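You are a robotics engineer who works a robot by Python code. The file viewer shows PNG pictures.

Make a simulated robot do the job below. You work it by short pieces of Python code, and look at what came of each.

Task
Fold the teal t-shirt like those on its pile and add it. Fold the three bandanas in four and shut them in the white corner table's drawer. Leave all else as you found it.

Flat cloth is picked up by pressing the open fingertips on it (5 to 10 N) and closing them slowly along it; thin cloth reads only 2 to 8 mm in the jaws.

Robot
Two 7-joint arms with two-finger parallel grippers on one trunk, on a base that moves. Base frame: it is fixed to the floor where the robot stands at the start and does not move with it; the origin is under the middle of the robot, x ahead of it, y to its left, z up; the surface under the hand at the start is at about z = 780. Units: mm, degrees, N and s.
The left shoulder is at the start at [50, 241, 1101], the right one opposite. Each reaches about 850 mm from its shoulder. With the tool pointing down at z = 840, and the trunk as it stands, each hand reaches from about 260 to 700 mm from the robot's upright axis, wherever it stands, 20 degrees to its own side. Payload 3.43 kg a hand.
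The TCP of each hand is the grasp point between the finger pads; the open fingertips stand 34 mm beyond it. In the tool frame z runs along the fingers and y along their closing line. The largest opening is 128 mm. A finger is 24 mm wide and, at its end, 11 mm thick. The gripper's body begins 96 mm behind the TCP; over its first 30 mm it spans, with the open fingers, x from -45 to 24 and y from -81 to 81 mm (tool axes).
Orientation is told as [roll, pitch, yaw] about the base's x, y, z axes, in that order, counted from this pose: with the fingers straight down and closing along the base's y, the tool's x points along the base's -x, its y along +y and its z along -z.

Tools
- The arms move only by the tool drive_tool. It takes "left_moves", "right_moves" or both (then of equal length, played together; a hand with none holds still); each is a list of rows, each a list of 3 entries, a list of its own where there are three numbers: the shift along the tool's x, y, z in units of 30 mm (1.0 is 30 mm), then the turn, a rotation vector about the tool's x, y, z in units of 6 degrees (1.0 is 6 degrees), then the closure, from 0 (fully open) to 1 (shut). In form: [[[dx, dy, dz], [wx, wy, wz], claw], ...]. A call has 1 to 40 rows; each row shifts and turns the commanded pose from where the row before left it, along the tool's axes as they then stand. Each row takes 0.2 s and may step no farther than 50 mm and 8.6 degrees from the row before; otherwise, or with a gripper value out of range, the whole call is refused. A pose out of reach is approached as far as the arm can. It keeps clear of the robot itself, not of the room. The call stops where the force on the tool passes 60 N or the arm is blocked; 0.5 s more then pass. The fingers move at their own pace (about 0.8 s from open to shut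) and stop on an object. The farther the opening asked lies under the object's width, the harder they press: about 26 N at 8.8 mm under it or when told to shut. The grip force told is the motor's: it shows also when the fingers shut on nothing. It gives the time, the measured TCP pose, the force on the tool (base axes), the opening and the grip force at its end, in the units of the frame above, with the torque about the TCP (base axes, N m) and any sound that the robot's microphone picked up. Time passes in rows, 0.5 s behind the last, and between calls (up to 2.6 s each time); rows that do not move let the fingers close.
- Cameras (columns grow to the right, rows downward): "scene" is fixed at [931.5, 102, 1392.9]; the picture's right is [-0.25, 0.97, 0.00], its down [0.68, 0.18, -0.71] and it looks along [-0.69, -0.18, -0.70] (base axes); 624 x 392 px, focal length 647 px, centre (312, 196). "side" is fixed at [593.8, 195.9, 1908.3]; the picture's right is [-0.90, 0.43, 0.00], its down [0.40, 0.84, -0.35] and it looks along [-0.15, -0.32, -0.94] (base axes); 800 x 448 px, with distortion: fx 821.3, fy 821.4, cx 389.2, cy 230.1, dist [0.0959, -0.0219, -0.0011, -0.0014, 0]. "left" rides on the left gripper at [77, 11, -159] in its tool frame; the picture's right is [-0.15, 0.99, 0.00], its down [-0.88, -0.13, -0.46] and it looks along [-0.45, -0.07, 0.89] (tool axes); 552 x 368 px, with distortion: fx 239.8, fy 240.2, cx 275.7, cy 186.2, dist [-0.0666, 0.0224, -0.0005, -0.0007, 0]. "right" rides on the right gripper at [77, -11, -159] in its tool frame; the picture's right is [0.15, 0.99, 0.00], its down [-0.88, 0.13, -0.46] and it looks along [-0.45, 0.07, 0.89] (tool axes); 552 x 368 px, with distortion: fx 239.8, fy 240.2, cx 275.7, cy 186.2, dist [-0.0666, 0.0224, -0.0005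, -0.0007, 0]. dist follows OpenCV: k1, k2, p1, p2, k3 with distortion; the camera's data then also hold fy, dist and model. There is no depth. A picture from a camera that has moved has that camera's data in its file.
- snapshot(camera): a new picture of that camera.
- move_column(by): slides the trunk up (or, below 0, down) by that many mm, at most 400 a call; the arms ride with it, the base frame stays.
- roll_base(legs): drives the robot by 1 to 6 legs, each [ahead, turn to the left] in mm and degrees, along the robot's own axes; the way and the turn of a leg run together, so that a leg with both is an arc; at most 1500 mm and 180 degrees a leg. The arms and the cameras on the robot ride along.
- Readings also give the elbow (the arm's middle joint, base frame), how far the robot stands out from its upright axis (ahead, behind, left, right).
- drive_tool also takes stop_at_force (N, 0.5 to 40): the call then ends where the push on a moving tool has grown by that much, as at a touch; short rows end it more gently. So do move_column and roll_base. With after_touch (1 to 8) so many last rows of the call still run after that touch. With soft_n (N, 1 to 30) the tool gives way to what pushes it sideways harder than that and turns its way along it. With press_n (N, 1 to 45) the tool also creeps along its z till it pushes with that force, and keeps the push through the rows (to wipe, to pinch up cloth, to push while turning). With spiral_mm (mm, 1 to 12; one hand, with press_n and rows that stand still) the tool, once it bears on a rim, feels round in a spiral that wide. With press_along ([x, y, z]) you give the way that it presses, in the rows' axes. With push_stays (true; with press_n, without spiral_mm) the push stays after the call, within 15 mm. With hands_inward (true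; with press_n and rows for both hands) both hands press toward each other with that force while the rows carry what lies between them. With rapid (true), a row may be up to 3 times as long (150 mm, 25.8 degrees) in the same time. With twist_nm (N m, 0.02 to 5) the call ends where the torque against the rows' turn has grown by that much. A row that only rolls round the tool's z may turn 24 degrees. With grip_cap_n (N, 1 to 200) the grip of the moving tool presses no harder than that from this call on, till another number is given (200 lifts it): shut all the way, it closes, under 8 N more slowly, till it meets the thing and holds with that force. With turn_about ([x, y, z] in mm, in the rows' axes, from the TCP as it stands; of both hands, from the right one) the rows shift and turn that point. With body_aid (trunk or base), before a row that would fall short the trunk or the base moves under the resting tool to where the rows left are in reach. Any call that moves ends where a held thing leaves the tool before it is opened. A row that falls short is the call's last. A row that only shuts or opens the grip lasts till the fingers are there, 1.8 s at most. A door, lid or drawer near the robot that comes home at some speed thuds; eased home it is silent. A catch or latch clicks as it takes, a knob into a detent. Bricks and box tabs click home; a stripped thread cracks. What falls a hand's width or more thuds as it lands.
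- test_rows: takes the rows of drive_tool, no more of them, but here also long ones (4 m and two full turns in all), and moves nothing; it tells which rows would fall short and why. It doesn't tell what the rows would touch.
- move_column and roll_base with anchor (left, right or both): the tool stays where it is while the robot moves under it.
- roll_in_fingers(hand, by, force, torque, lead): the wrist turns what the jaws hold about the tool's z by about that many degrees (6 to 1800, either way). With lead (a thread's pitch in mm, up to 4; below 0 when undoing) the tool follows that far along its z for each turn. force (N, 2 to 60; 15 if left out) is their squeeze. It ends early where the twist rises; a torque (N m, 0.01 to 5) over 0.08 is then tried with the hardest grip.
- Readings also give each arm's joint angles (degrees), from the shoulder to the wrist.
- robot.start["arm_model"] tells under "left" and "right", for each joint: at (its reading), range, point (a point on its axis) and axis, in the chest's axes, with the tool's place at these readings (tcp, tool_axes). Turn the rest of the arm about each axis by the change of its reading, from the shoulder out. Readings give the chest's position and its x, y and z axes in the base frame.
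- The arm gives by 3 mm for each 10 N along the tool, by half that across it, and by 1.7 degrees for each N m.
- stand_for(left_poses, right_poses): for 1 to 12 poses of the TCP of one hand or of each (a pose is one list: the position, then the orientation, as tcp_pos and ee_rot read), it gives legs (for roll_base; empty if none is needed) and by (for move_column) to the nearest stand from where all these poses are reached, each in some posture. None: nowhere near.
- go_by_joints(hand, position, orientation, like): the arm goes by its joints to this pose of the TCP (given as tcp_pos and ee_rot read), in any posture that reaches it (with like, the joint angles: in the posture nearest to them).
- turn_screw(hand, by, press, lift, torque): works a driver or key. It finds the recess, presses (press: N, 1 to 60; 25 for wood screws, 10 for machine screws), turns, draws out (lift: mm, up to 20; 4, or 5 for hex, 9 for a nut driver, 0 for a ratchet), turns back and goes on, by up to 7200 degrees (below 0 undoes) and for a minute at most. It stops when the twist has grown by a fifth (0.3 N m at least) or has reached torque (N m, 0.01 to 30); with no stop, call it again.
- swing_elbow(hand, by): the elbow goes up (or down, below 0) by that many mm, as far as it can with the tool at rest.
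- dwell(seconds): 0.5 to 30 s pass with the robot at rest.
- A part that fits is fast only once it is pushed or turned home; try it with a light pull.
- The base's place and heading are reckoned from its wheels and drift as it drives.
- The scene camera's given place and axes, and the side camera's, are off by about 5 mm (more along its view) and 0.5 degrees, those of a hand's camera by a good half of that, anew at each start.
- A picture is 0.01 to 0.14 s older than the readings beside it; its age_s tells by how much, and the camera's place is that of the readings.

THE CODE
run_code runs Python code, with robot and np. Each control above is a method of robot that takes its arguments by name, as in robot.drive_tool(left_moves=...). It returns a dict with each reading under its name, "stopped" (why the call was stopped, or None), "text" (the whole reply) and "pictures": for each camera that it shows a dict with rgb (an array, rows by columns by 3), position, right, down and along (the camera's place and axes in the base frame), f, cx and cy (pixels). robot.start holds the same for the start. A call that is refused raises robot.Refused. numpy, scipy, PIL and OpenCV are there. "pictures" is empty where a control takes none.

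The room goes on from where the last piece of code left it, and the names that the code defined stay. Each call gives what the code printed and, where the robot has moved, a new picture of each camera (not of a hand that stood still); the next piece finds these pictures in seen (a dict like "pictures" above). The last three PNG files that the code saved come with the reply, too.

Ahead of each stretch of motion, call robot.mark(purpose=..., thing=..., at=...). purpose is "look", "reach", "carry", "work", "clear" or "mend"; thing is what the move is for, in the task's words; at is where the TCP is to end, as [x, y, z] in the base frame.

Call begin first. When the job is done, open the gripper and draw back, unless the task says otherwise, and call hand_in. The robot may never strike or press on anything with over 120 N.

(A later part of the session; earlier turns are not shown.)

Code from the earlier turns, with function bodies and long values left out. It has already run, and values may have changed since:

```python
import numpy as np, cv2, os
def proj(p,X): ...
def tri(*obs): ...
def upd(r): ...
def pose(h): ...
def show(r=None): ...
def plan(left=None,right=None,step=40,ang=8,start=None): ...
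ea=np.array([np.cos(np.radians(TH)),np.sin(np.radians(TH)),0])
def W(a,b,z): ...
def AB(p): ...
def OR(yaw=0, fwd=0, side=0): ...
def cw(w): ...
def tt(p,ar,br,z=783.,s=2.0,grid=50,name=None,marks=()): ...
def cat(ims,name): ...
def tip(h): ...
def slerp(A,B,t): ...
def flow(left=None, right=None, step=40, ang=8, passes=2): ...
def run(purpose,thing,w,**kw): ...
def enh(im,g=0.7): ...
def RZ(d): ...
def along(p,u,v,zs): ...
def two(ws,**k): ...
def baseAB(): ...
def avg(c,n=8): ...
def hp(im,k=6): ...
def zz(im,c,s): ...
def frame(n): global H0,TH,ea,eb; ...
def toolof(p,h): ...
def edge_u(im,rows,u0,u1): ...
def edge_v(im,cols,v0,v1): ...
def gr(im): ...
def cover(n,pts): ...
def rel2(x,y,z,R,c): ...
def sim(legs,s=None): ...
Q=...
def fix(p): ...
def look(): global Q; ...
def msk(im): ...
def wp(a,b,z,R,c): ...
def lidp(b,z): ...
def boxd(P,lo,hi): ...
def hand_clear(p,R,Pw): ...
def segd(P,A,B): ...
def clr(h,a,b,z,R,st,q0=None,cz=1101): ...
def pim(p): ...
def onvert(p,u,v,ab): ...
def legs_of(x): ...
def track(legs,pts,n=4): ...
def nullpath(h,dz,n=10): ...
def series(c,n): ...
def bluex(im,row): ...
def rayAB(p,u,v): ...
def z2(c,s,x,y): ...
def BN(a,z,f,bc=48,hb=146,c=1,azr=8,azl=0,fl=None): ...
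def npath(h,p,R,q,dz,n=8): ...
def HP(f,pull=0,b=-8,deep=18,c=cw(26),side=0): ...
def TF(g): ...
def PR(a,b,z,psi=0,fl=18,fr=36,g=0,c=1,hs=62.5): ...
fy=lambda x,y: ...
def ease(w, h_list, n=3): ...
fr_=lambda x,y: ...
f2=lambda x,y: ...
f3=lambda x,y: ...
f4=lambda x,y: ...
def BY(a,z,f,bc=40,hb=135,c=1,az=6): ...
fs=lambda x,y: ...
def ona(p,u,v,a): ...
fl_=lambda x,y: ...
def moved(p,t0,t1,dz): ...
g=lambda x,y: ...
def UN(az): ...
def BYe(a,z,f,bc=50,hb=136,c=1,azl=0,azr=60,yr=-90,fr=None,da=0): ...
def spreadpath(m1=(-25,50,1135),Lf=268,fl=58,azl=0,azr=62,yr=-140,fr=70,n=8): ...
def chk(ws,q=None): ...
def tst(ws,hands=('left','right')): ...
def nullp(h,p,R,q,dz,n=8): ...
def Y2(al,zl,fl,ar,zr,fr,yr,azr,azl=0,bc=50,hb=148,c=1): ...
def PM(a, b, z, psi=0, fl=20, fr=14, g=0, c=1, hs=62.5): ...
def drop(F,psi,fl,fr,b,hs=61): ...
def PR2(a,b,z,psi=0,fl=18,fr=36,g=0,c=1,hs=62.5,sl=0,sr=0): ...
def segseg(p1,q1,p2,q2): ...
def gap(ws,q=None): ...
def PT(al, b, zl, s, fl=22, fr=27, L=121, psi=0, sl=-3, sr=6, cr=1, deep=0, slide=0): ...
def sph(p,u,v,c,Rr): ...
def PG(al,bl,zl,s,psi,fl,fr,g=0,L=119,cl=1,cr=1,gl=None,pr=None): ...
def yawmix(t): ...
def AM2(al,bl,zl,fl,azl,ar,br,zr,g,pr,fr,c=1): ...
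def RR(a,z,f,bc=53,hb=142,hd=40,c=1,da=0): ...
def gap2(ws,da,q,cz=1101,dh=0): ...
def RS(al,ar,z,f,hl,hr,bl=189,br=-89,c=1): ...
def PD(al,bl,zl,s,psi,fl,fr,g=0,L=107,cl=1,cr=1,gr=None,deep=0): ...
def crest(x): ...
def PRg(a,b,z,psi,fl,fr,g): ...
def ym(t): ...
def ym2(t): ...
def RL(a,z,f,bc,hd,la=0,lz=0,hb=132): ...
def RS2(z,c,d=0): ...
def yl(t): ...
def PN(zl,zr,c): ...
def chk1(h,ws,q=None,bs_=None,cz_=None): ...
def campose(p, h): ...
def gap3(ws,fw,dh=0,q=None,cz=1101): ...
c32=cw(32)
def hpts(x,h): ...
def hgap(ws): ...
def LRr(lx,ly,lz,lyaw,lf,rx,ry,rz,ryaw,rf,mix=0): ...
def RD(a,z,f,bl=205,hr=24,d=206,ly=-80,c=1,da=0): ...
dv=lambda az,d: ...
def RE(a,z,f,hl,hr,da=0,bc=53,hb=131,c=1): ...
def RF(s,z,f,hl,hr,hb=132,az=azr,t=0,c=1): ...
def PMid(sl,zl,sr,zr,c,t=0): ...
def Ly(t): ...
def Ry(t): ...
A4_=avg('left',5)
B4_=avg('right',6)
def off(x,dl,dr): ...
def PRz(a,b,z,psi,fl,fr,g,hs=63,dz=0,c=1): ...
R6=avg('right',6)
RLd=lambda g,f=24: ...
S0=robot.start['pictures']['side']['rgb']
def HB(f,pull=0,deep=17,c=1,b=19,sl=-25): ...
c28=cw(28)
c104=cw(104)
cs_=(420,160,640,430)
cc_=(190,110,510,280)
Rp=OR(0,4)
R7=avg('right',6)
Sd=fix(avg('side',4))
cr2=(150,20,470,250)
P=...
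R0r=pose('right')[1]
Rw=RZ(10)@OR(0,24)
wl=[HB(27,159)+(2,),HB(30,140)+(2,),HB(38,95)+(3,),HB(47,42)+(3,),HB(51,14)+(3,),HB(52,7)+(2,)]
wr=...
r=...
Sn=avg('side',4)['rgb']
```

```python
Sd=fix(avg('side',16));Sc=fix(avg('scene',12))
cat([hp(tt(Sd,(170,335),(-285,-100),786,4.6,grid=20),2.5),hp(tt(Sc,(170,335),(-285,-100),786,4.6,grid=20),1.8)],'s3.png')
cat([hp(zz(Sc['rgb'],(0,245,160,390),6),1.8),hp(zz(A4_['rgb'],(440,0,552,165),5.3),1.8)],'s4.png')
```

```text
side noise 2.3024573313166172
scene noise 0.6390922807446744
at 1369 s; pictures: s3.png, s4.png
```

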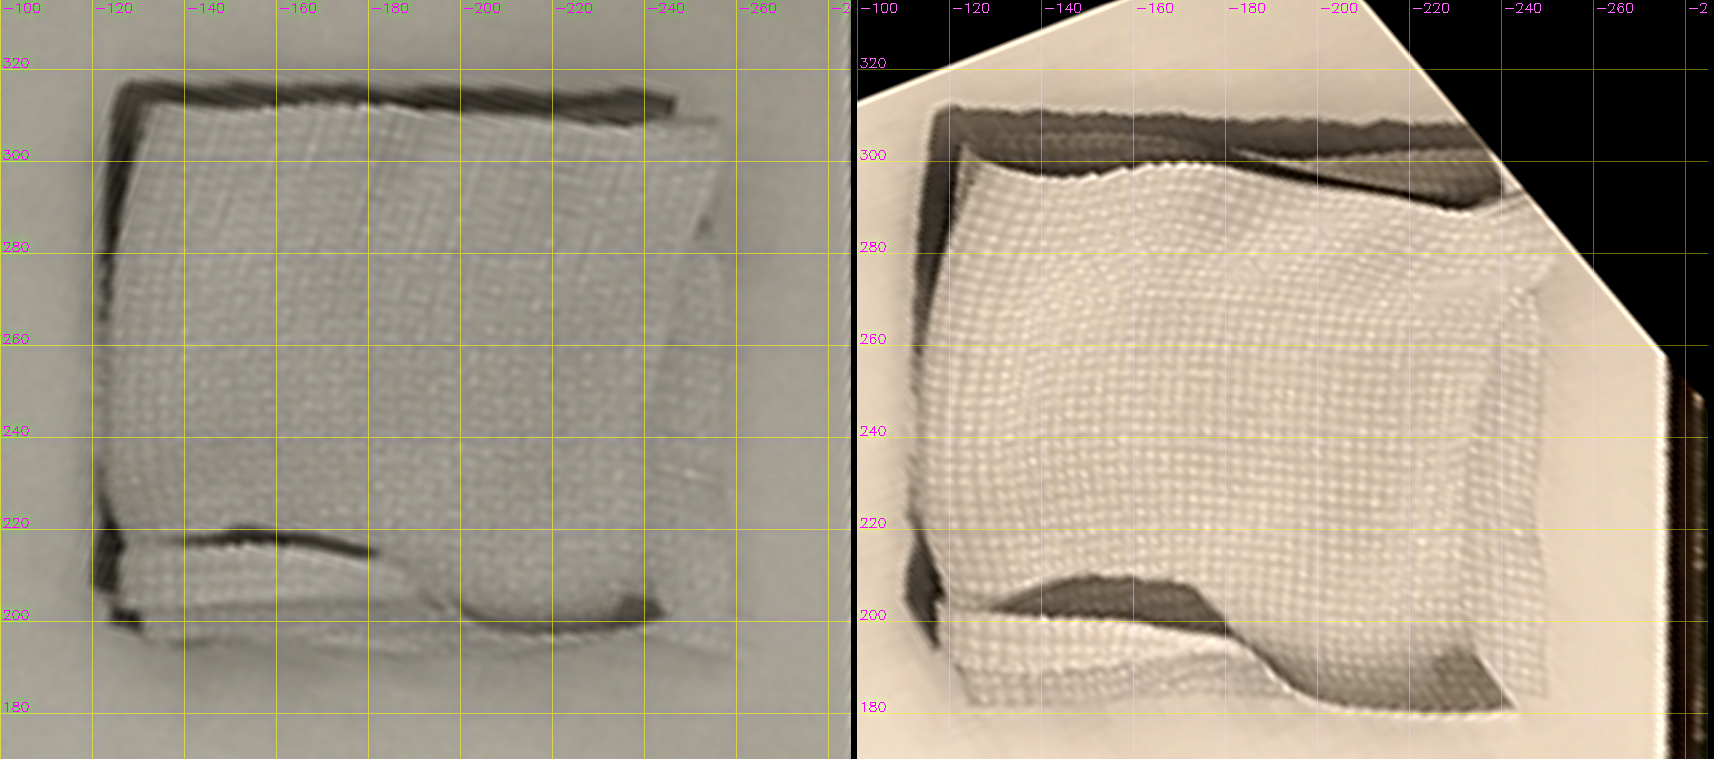

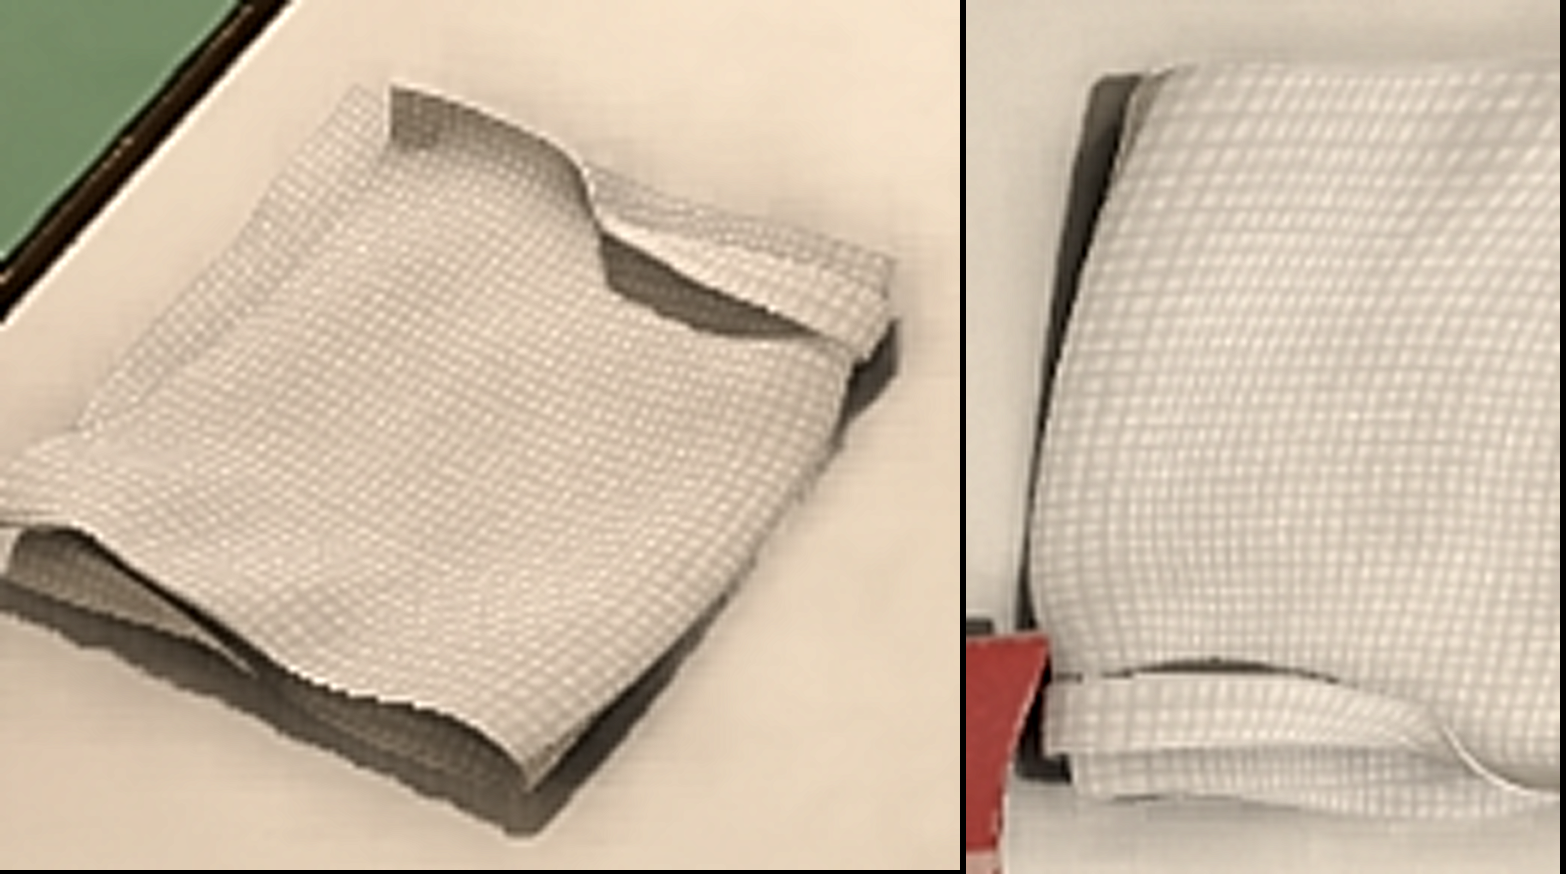

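```python
P_,R_=pose('left');Rl1=RZ(-30)@OR(0,24)
ws=[HB(52,0,-26,c28),wp(-84,40,765,slerp(R_,Rl1,0.2),c28),wp(-84,45,825,slerp(R_,Rl1,0.55),c28),wp(-60,35,872,slerp(R_,Rl1,0.85),c32),wp(-40,25,885,Rl1,c32)]
chk1('left',ws);hgap([(x,(*pose('right'),0)) for x in ws])
w={'left':[(None,None,c28,2)]+flow(left=ws,step=35,passes=1)['left']}
robot.mark(purpose='clear',thing='drawer',at=[float(v) for v in ws[-1][0]])
r=run('clear','drawer',w)
if r and not r['stopped']:
    robot.mark(purpose='mend',thing='grey cloth',at=[float(v) for v in pose('right')[0]+200*ea])
    r=upd(robot.roll_base(legs=[[200,0]]));show(r);print(baseAB(),tip('left'),tip('right'))
    R8=avg('right',10);L8=avg('left',8)
    cat([hp(enh(zz(R8['rgb'],(180,80,380,230),4.5)),2.2),hp(enh(zz(L8['rgb'],(0,60,260,260),3.4)),1.8)],'s1.png')
```

```text
l [-59.  30. 720.] e0 [  71   48 -122  124  -18  -50   28] elbow [-269.  404. 1020.] wrist [-252.  144.  870.]
l [-84.  40. 765.] e0 [  77   51 -118  136    2  -60   30] elbow [-270.  414. 1045.] wrist [-269.  132.  939.]
l [-84.  45. 825.] e0 [  88   49 -104  139   39  -70   41] elbow [-253.  405. 1088.] wrist [-239.  109. 1036.]
l [-60.  35. 872.] e0 [ 94  43 -92 127  67 -74  47] elbow [-234.  384. 1116.] wrist [-177.   89. 1109.]
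l [-40.  25. 885.] e0 [ 94  40 -89 117  77 -76  49] elbow [-222.  367. 1121.] wrist [-135.   80. 1132.]
hand gap [227, 217, 181, 118, 101]
t 1372.5 stopped: None base [-137.9, -34.0, -8.6] chest [-138.1, -35.8, 1100.4]
  left [334.3, -23.0, 917.9] [0.7, -24.3, -39.8] F [0.2, 0.4, 0.2] w 32.3 gf 0.0 q [95.2, 38.9, -89.6, 117.5, 76.6, -75.6, 49.6] el [223.0, 336.0, 1124.0]
  right [306.5, -265.6, 916.4] [0.0, -24.2, 0.5] F [-0.4, 0.7, -0.5] w 31.4 gf 0.1 q [118.6, 44.1, -116.7, 120.9, -98.7, 64.6, -110.6] el [55.0, -513.0, 1205.0]
  > left joints allow a turn about the tool's z of: [220.0, -140.0]
  > stops so far: 1
tips [-41.8  23.3 886.9] [ -28.5 -211.5  885.4]
t 1374.2 stopped: None base [57.4, -66.4, -8.4] chest [56.3, -66.0, 1100.4]
  left [528.4, -53.4, 917.8] [0.7, -24.5, -40.0] F [-1.4, -0.6, -0.8] w 32.3 gf 0.0 q [95.2, 39.1, -89.6, 117.8, 76.4, -75.6, 49.7] el [417.0, 306.0, 1124.0]
  right [500.5, -296.4, 916.0] [0.0, -24.1, 0.4] F [-0.8, -0.4, -0.4] w 31.4 gf 0.0 q [118.6, 44.1, -116.7, 120.9, -98.7, 64.6, -110.6] el [248.0, -544.0, 1205.0]
  > stops so far: 1
(np.float64(-321.43761254581455), np.float64(-57.35244399077972), 0.9000000000000004) [154.8  24.5 886.9] [ 167.8 -210.6  885. ]
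right noise 5.600530830660549
left noise 5.8871703615157855
at 1374 s; pictures: scene, right, left, side, s1.png
```

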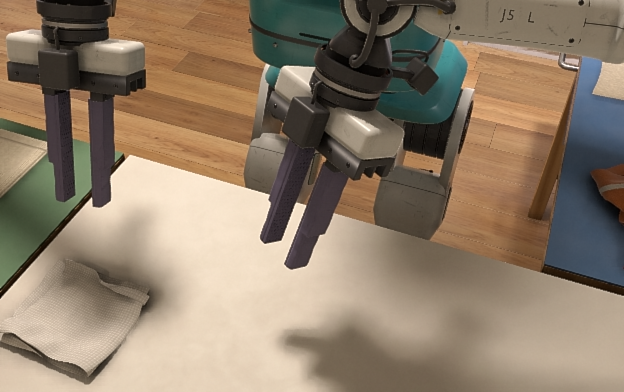

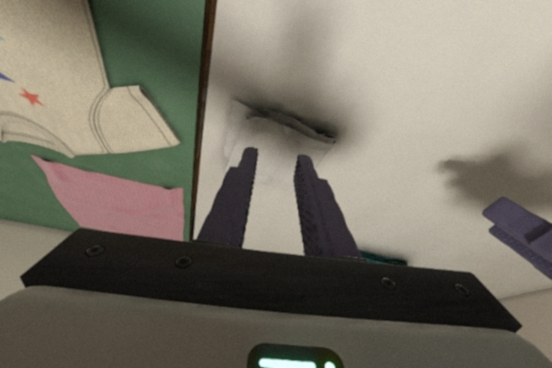

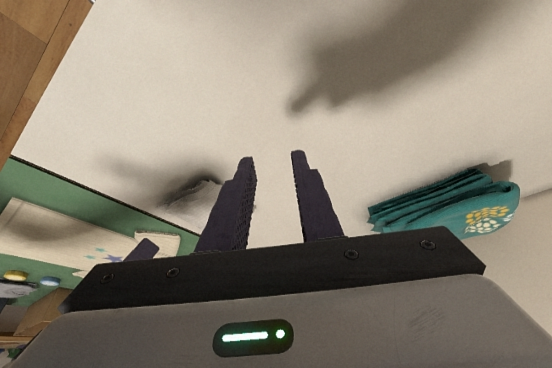

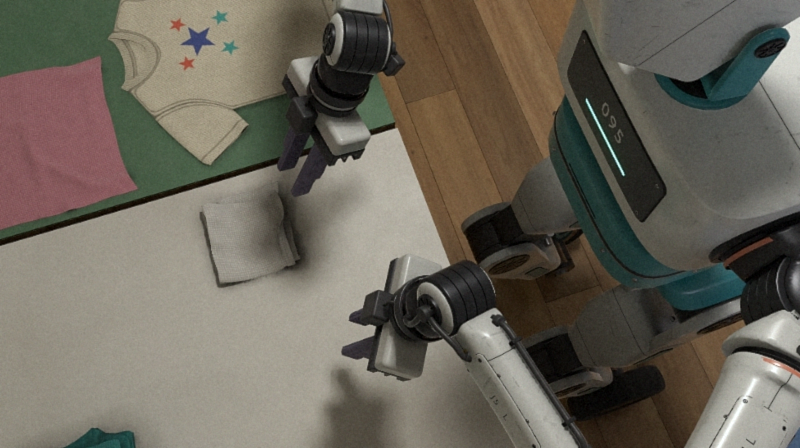

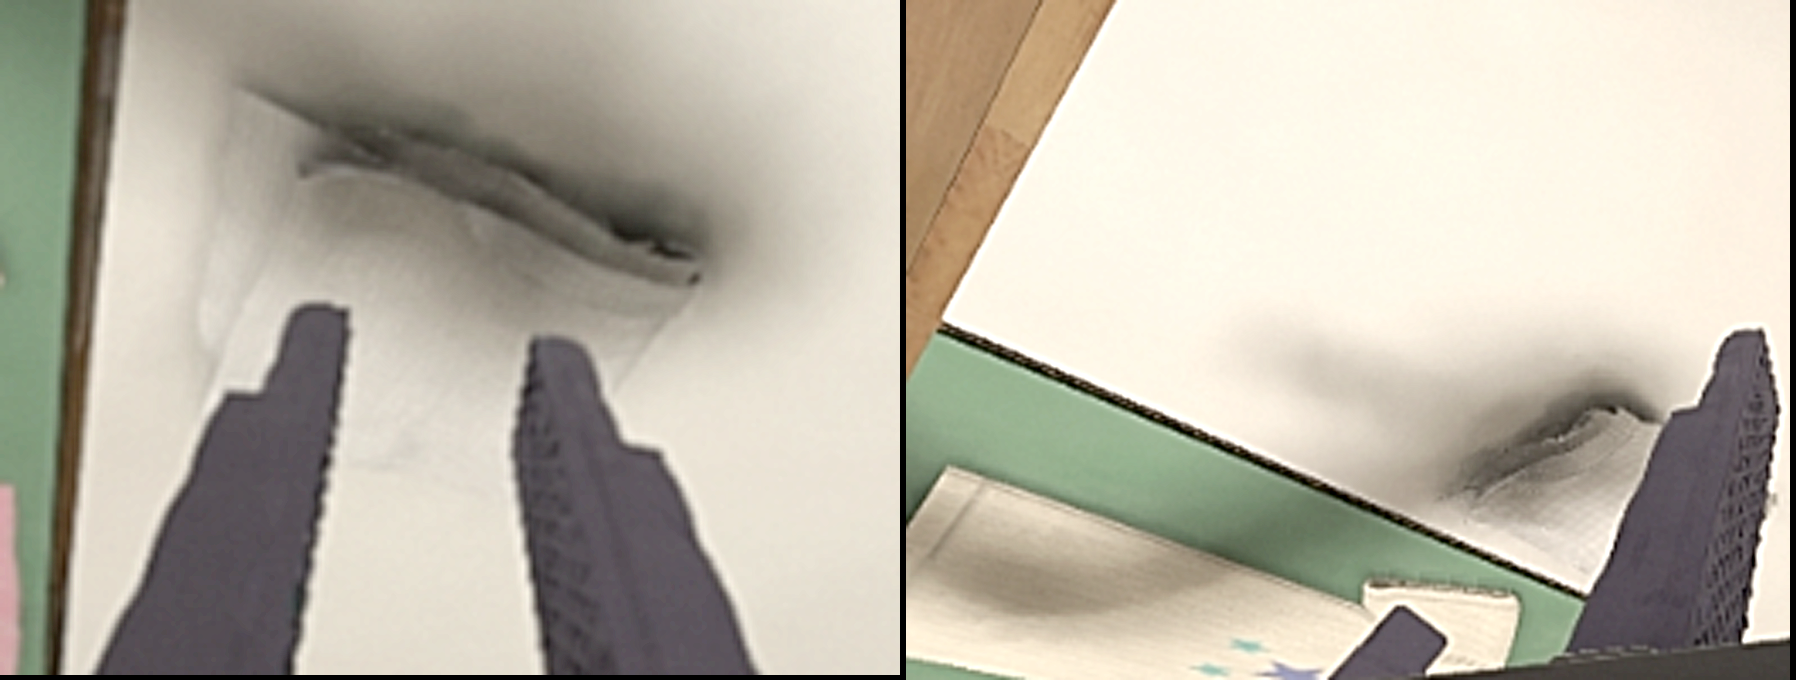

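```python
R8=avg('right',30)
def stretch(im,lo=1,hi=99):
    g_=im.astype(np.float32).mean(2);a_,b_=np.percentile(g_,[lo,hi]);return np.repeat(np.clip((g_-a_)/(b_-a_)*255,0,255).astype(np.uint8)[...,None],3,2)
def usm(im,s=10,k=2):
    x=im.astype(np.float32);b_=cv2.GaussianBlur(x,(0,0),s);return np.clip(b_+(x-b_)*k,0,255).astype(np.uint8)
c8=(218,88,345,160)
cat([usm(stretch(zz(R8['rgb'],c8,13)),16,2.2)],'s2.png')
cat([usm(stretch(zz(R6['rgb'],(0,0,552,368),1)),3,1.2),usm(stretch(zz(B4_['rgb'],(25,120,165,180),7)),10,2)],'s3.png')
```

```text
right noise 5.558674142993466
at 1374 s; pictures: s2.png, s3.png
```

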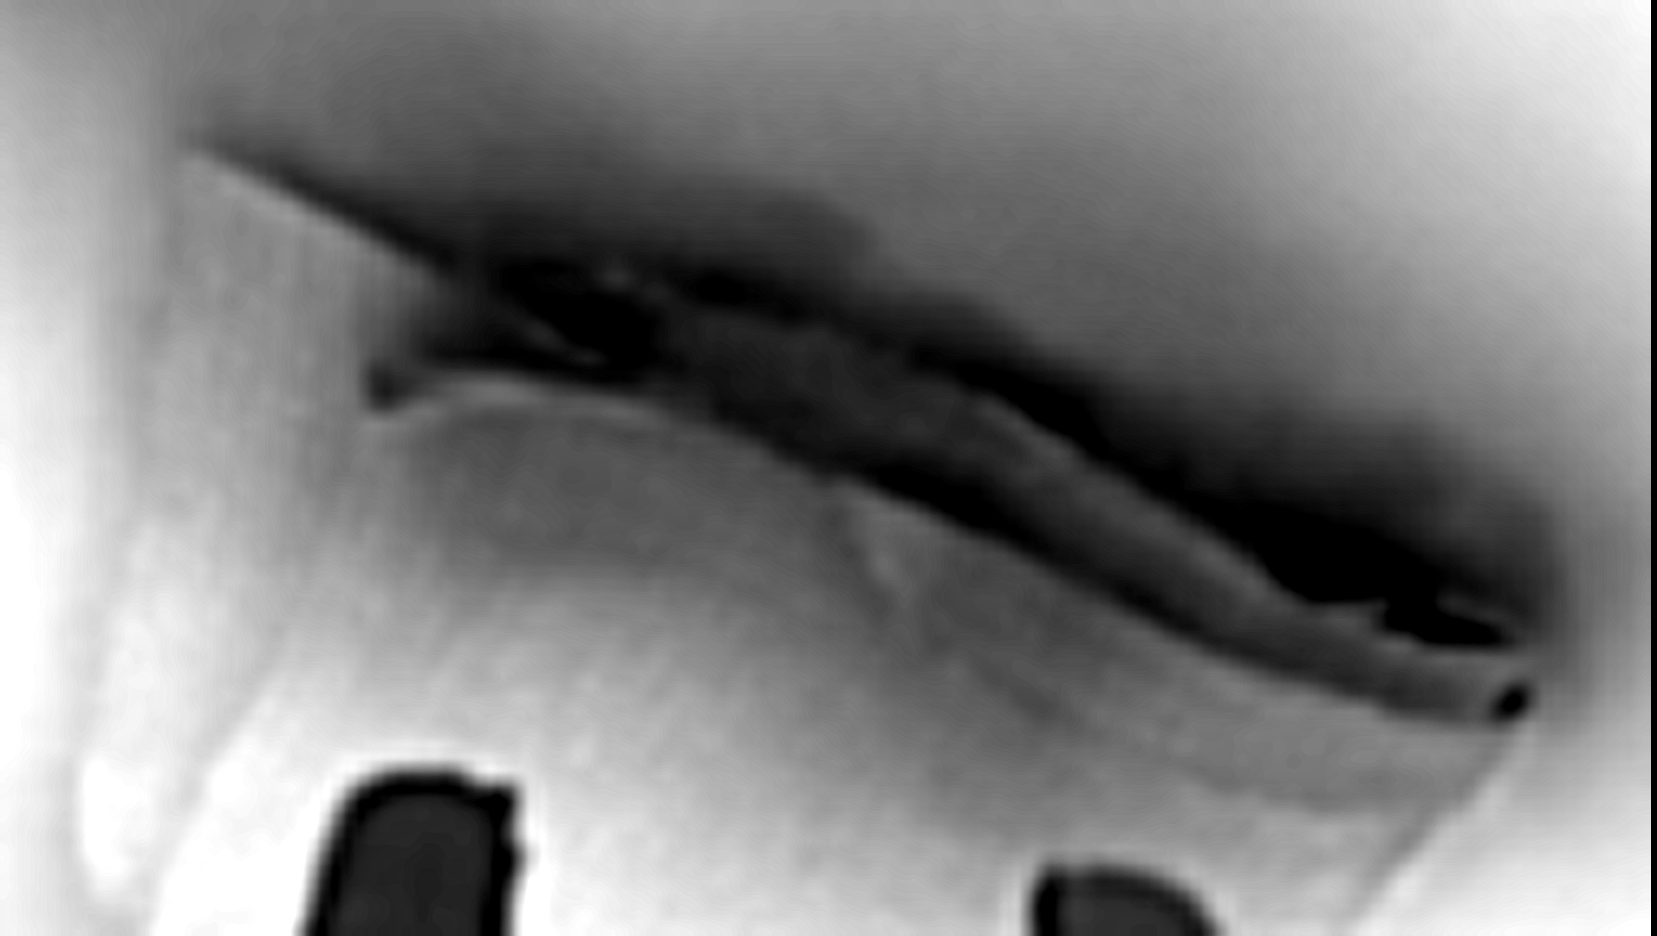

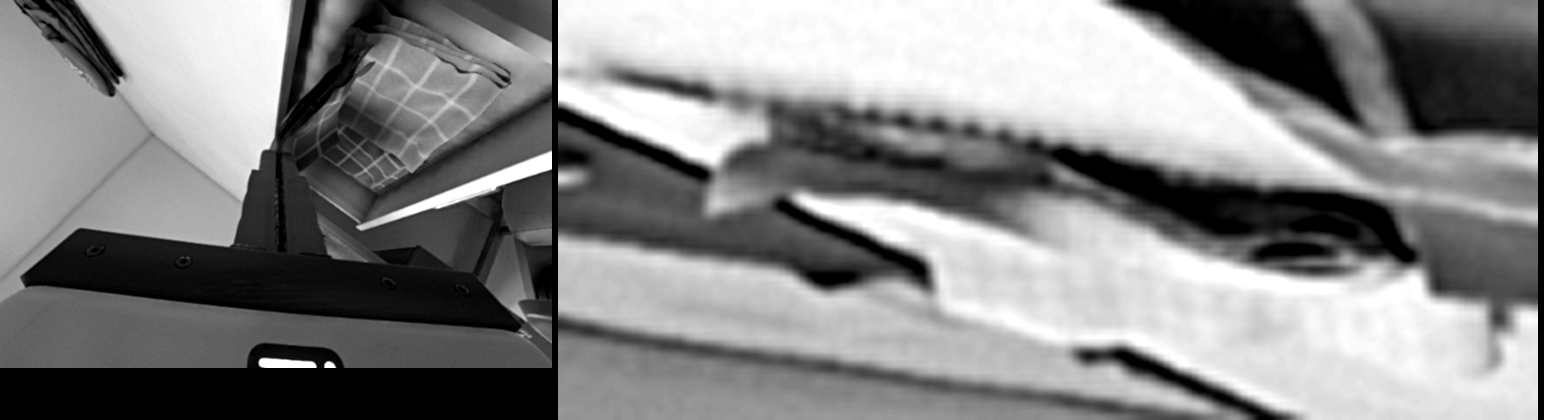

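```python
sz=lambda x,y:z2((0,245),6,x,y);rz=lambda x,y:z2(c8,13,x,y)
sdp=lambda a,b:tuple(proj(Sd,W(a,b,786))[0])
for k,o in {'c4':[(Sc,*sz(392,83)),(R8,*rz(372,415)),(Sd,*sdp(201,-244))],'c4b':[(Sc,*sz(392,83)),(R8,*rz(372,415))],'c1':[(Sc,*sz(357,87)),(R8,*rz(195,140)),(Sd,*sdp(193,-260))],'c1b':[(Sc,*sz(357,87)),(R8,*rz(195,140))],'notch':[(Sc,*sz(860,360)),(R8,*rz(1470,795)),(Sd,*sdp(217,-127))],'sp':[(Sc,*sz(890,258)),(R8,*rz(1520,660)),(Sd,*sdp(196,-131))]}.items():
    X,e=tri(*o);print(k,AB(X).round(),np.round(e,1))
print('hem4 mid',along(R8,*rz(560,405),[795,800,805]),along(Sc,*sz(480,103),[795,800,805]))
print('c3',along(R8,*rz(605,272),[783,788,793]),'c1',along(R8,*rz(195,140),[781,785]))
cat([usm(stretch(tt(R8,(170,260),(-280,-110),786,8,grid=0)),10,2)],'s4.png')
```

```text
c4 [ 195. -238.  799.] [8.2 5.2 6.3]
c4b [ 190. -239.  800.] [5.8 5.8]
c1 [ 186. -261.  780.] [8.8 4.  7.2]
c1b [ 182. -260.  780.] [5.6 5.6]
notch [ 211. -123.  787.] [8.1 3.  6.6]
sp [ 191. -128.  790.] [7.7 3.7 5.5]
hem4 mid [[191.0, -228.0, 795.0], [187.0, -228.0, 800.0], [184.0, -228.0, 805.0]] [[184.0, -217.0, 795.0], [187.0, -213.0, 800.0], [190.0, -209.0, 805.0]]
c3 [[184.0, -226.0, 783.0], [181.0, -227.0, 788.0], [178.0, -227.0, 793.0]] c1 [[185.0, -264.0, 781.0], [182.0, -264.0, 785.0]]
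at 1374 s; pictures: s4.png
```

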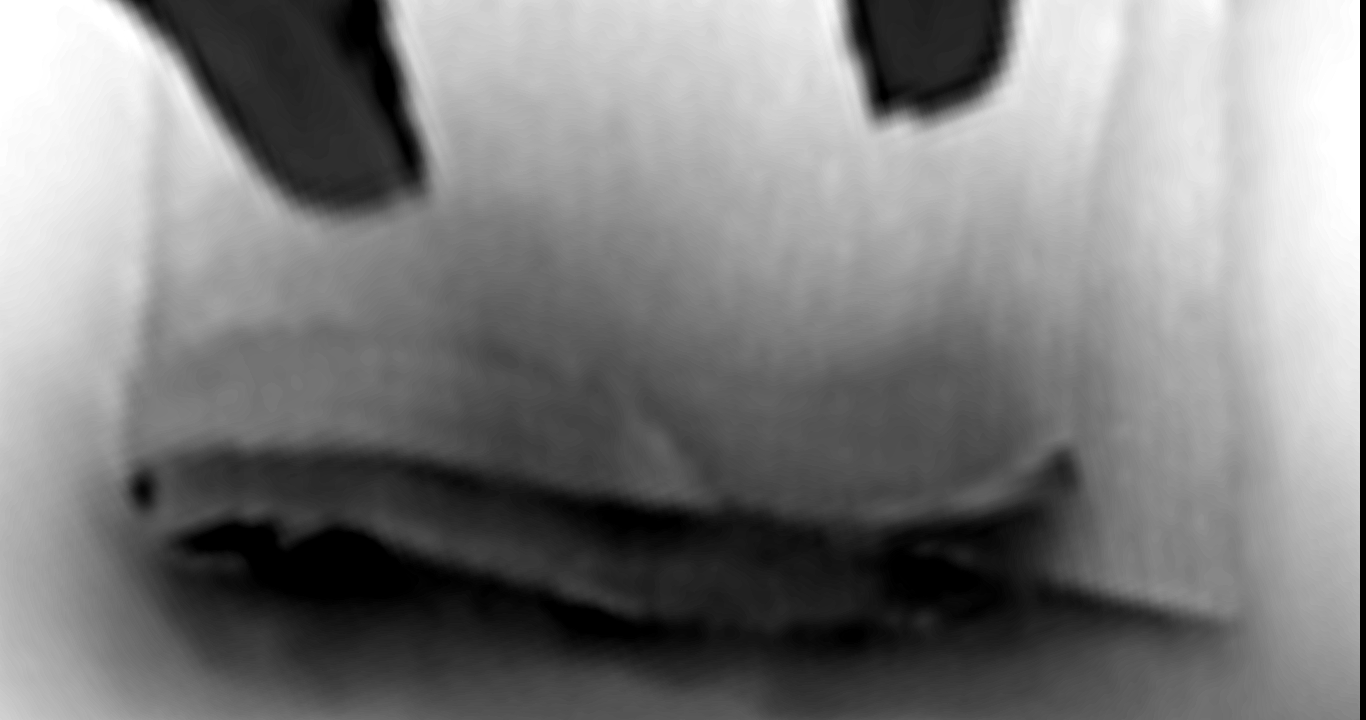

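```python
c30=cw(30)
ws=[(wp(178,-60,880,RZ(-55)@OR(0,24),c30),wp(150,-275,885,RZ(22)@OR(0,24),c30)),(wp(190,-160,860,RZ(-80)@OR(0,23),c30),wp(135,-325,880,RZ(32)@OR(0,24),c30)),(wp(193,-212,828,RZ(-92)@OR(0,22),c30),wp(132,-340,875,RZ(36)@OR(0,24),c30))]
chk(ws);gap(ws);w=two(ws,step=40);hgap(list(zip(w['left'],w['right'])))
r=run('mend','grey cloth',w)
L9=avg('left',10);R9=avg('right',12)
cat([usm(enh(zz(L9['rgb'],(180,20,400,230),4.2)),8,2.2),usm(enh(zz(R9['rgb'],(200,60,420,260),4.2)),8,2.4)],'s1.png')
```

```text
l [178. -60. 880.] e0 [ 92  27 -87 101  84 -70  19] | r [ 150. -275.  885.] e0 [ 121   62 -119  125  -95   63 -138] |
 l [ 190. -160.  860.] e0 [ 87   8 -85  75  92 -72 -14] | r [ 135. -325.  880.] e0 [ 121   75 -119  124  -90   63 -163] |
 l [ 193. -212.  828.] e0 [ 84  -5 -85  56  94 -73 -33] | r [ 132. -340.  875.] e4 [ 110   79 -108  123  -90   66 -170] |
[178. -60. 880.] forearm gap 352 wrist gap 352
[ 190. -160.  860.] forearm gap 352 wrist gap 352
[ 193. -212.  828.] forearm gap 331 wrist gap 331
hand gap [100, 101, 103, 105, 104, 103, 102, 101, 99, 99]
t 1376.7 stopped: None base [54.5, -66.3, -8.2] chest [56.6, -65.8, 1099.8]
  left [541.1, -288.6, 859.4] [-0.1, -22.1, -101.4] F [0.9, 0.3, 0.1] w 29.1 gf 0.2 q [84.9, -5.1, -85.5, 56.5, 95.0, -72.7, -33.3] el [437.0, 73.0, 1074.0]
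  right [446.2, -424.6, 906.1] [0.1, -24.3, 26.7] F [-2.6, 0.7, 0.9] w 31.4 gf 0.0 q [121.7, 78.0, -120.5, 122.3, -87.6, 63.0, -172.0] el [99.0, -619.0, 1134.0]
  > left joints allow a turn about the tool's z of: [130.0, -210.0]
  > right joints allow a turn about the tool's z of: [340.0, 0.0]
  > stops so far: 1
tips [ 192.4 -211.5  827.9] [ 132.6 -340.   875.1]
left noise 6.141197640425419
right noise 3.270108683118855
at 1377 s; pictures: scene, right, left, side, s1.png
```

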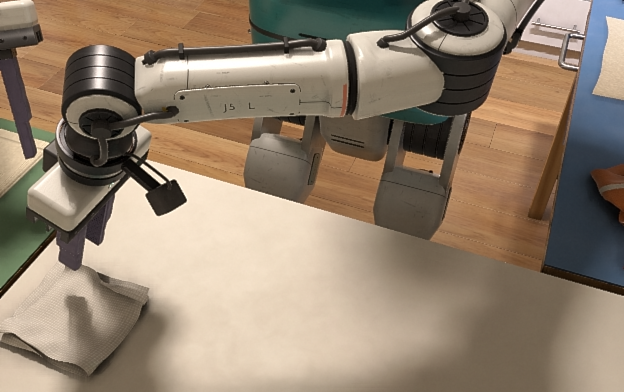

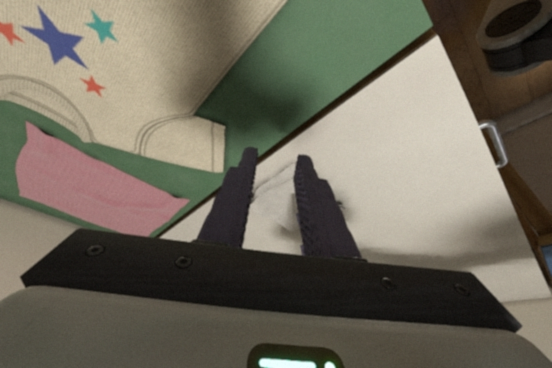

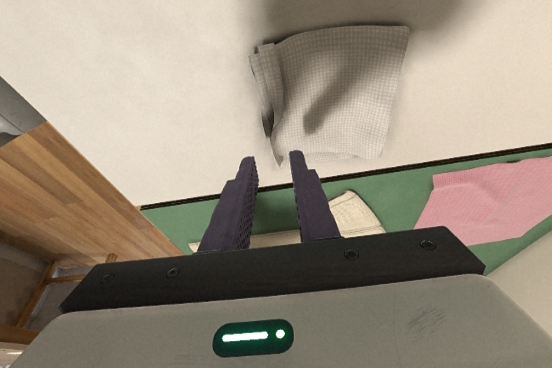

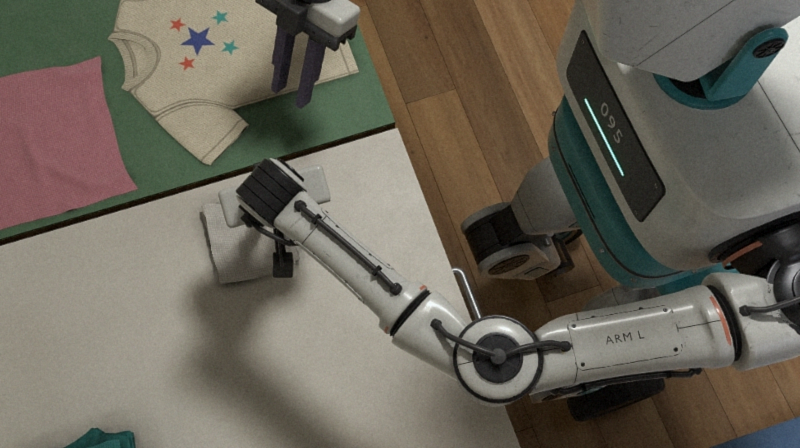

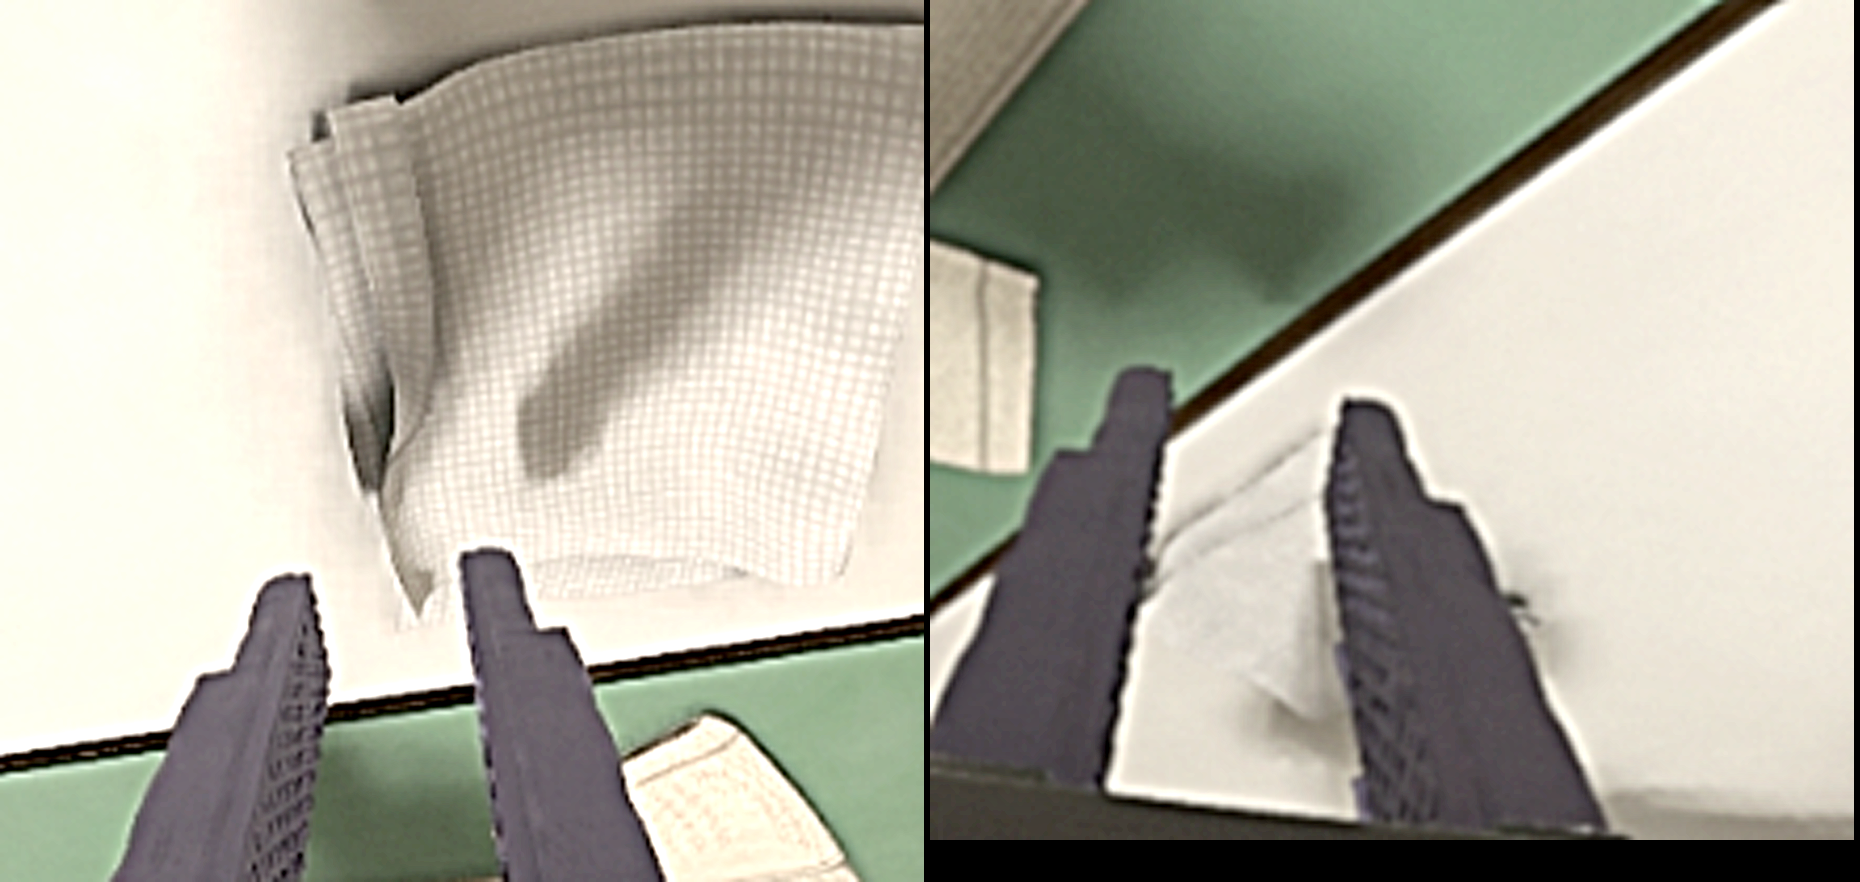

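```python
lz=lambda x,y:z2((180,20),4.2,x,y)
X,e=tri((L9,*lz(419,617)),(R8,*rz(372,415)));print('c4',AB(X).round(),e)
X,e=tri((L9,*lz(396,628)),(R8,*rz(195,140)));print('c1',AB(X).round(),e)
X,e=tri((L9,*lz(287,155)),(R8,*rz(1520,660)));print('sp',AB(X).round(),e)
print('hem top',along(L9,*lz(390,545),[795,800,805]),along(L9,*lz(382,500),[795,800,805]),'base',along(L9,*lz(433,572),[785,789]))
Rg=lambda h,f:RZ(h)@OR(0,f)
c24=cw(24)
g1=[wp(196,-221,808,Rg(-88,17),c24),wp(196,-226,790.5,Rg(-88,15),c24)]
pl=[wp(204,-218,804,Rg(-88,16),1),wp(226,-198,820,Rg(-84,19),1),wp(252,-174,818,Rg(-78,22),1),wp(270,-157,802,Rg(-74,24),1)]
chk1('left',g1+pl);print(robot.test_rows(**plan(g1+pl,None,1e4,1e3))['text'])
```

```text
c4 [ 193. -243.  801.] [np.float64(0.7528214150479291), np.float64(0.7528214150480164)]
c1 [ 184. -264.  782.] [np.float64(0.465644134676486), np.float64(0.46564413467634086)]
sp [ 188. -133.  794.] [np.float64(0.5275740687092726), np.float64(0.5275740687093363)]
hem top [[189.0, -223.0, 795.0], [190.0, -218.0, 800.0], [190.0, -214.0, 805.0]] [[190.0, -209.0, 795.0], [190.0, -205.0, 800.0], [191.0, -201.0, 805.0]] base [[197.0, -242.0, 785.0], [197.0, -239.0, 789.0]]
l [ 196. -221.  808.] e0 [ 85 -12 -88  48  93 -74 -30] elbow [  24.  106. 1075.] wrist [ 193. -142. 1066.]
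l [ 196. -226.  790.] e0 [ 84 -16 -90  43  92 -74 -31] elbow [  17.   87. 1069.] wrist [ 193. -156. 1051.]
l [ 204. -218.  804.] e0 [ 85 -14 -89  44  93 -75 -32] elbow [  21.   96. 1074.] wrist [ 201. -144. 1064.]
l [ 226. -198.  820.] e0 [ 86  -9 -87  47  94 -73 -31] elbow [  28.  123. 1078.] wrist [ 217. -111. 1075.]
l [ 252. -174.  818.] e0 [ 85  -4 -86  50  93 -70 -28] elbow [  32.  150. 1072.] wrist [ 231.  -75. 1068.]
l [ 270. -157.  802.] e0 [ 83  -1 -86  50  92 -66 -26] elbow [  32.  165. 1061.] wrist [ 240.  -52. 1049.]
every row is in reach
at 1377 s; pictures: scene, side
```

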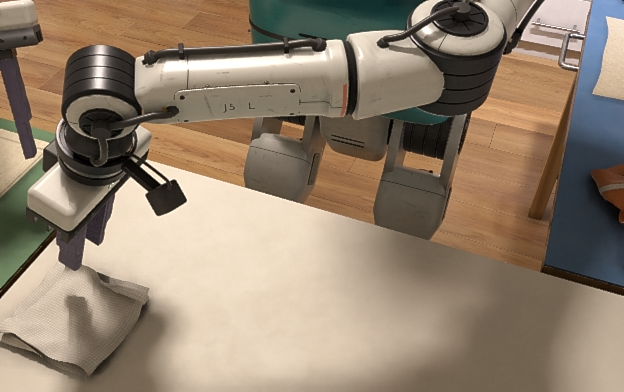

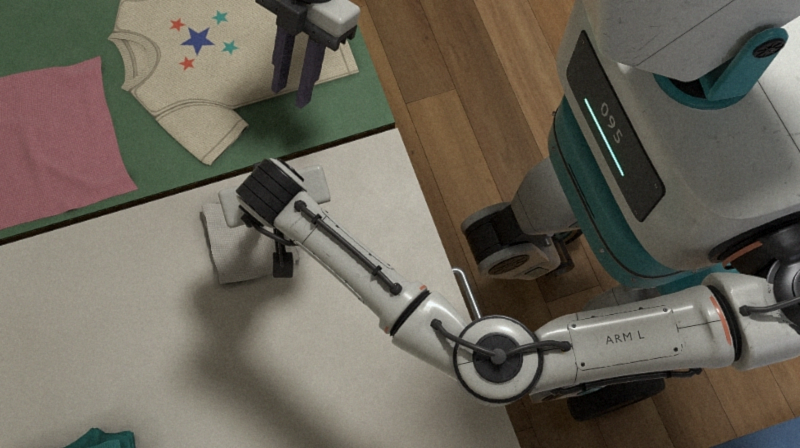

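```python
c26=cw(26)
w={'left':[wp(196,-222,806,Rg(-89,17),c26)+(2,),wp(196,-228,790,Rg(-88,15),c26)+(2,),wp(199,-228,790,Rg(-88,15),1)+(4,),(None,None,1,2),wp(204,-222,802,Rg(-88,16),1)+(2,),wp(222,-204,820,Rg(-85,18),1)+(3,)]}
r=run('mend','grey cloth',w)
L9=avg('left',8);R9=avg('right',10);Sc=fix(avg('scene',3))
cat([usm(enh(zz(L9['rgb'],(160,20,400,230),3.6)),8,2),usm(enh(zz(R9['rgb'],(220,120,380,260),5.4)),8,2.4)],'s2.png')
cat([usm(zz(Sc['rgb'],(0,235,170,390),5),6,1.6)],'s3.png')
```

```text
t 1381.7 stopped: None base [54.5, -66.3, -8.2] chest [56.6, -66.0, 1098.2]
  left [569.5, -288.4, 851.8] [-0.1, -17.9, -94.3] F [-0.2, -0.7, -0.7] w 1.6 gf 22.9 q [86.8, -10.4, -88.7, 45.6, 95.7, -73.8, -31.3] el [428.0, 46.0, 1082.0]
  right [446.2, -424.6, 906.0] [0.0, -24.3, 26.6] F [-2.4, -0.4, -0.1] w 31.4 gf 0.1 q [121.9, 77.9, -120.4, 122.3, -87.5, 63.3, -171.8] el [100.0, -619.0, 1133.0]
  > left joints allow a turn about the tool's z of: [140.0, -200.0]
  > stops so far: 1
tips [ 221.8 -204.3  819.4] [ 132.6 -340.   875. ]
left noise 5.820978084086101
right noise 3.418404529612942
scene noise 0.47185652372922465
at 1382 s; pictures: scene, left, side, s2.png, s3.png
```

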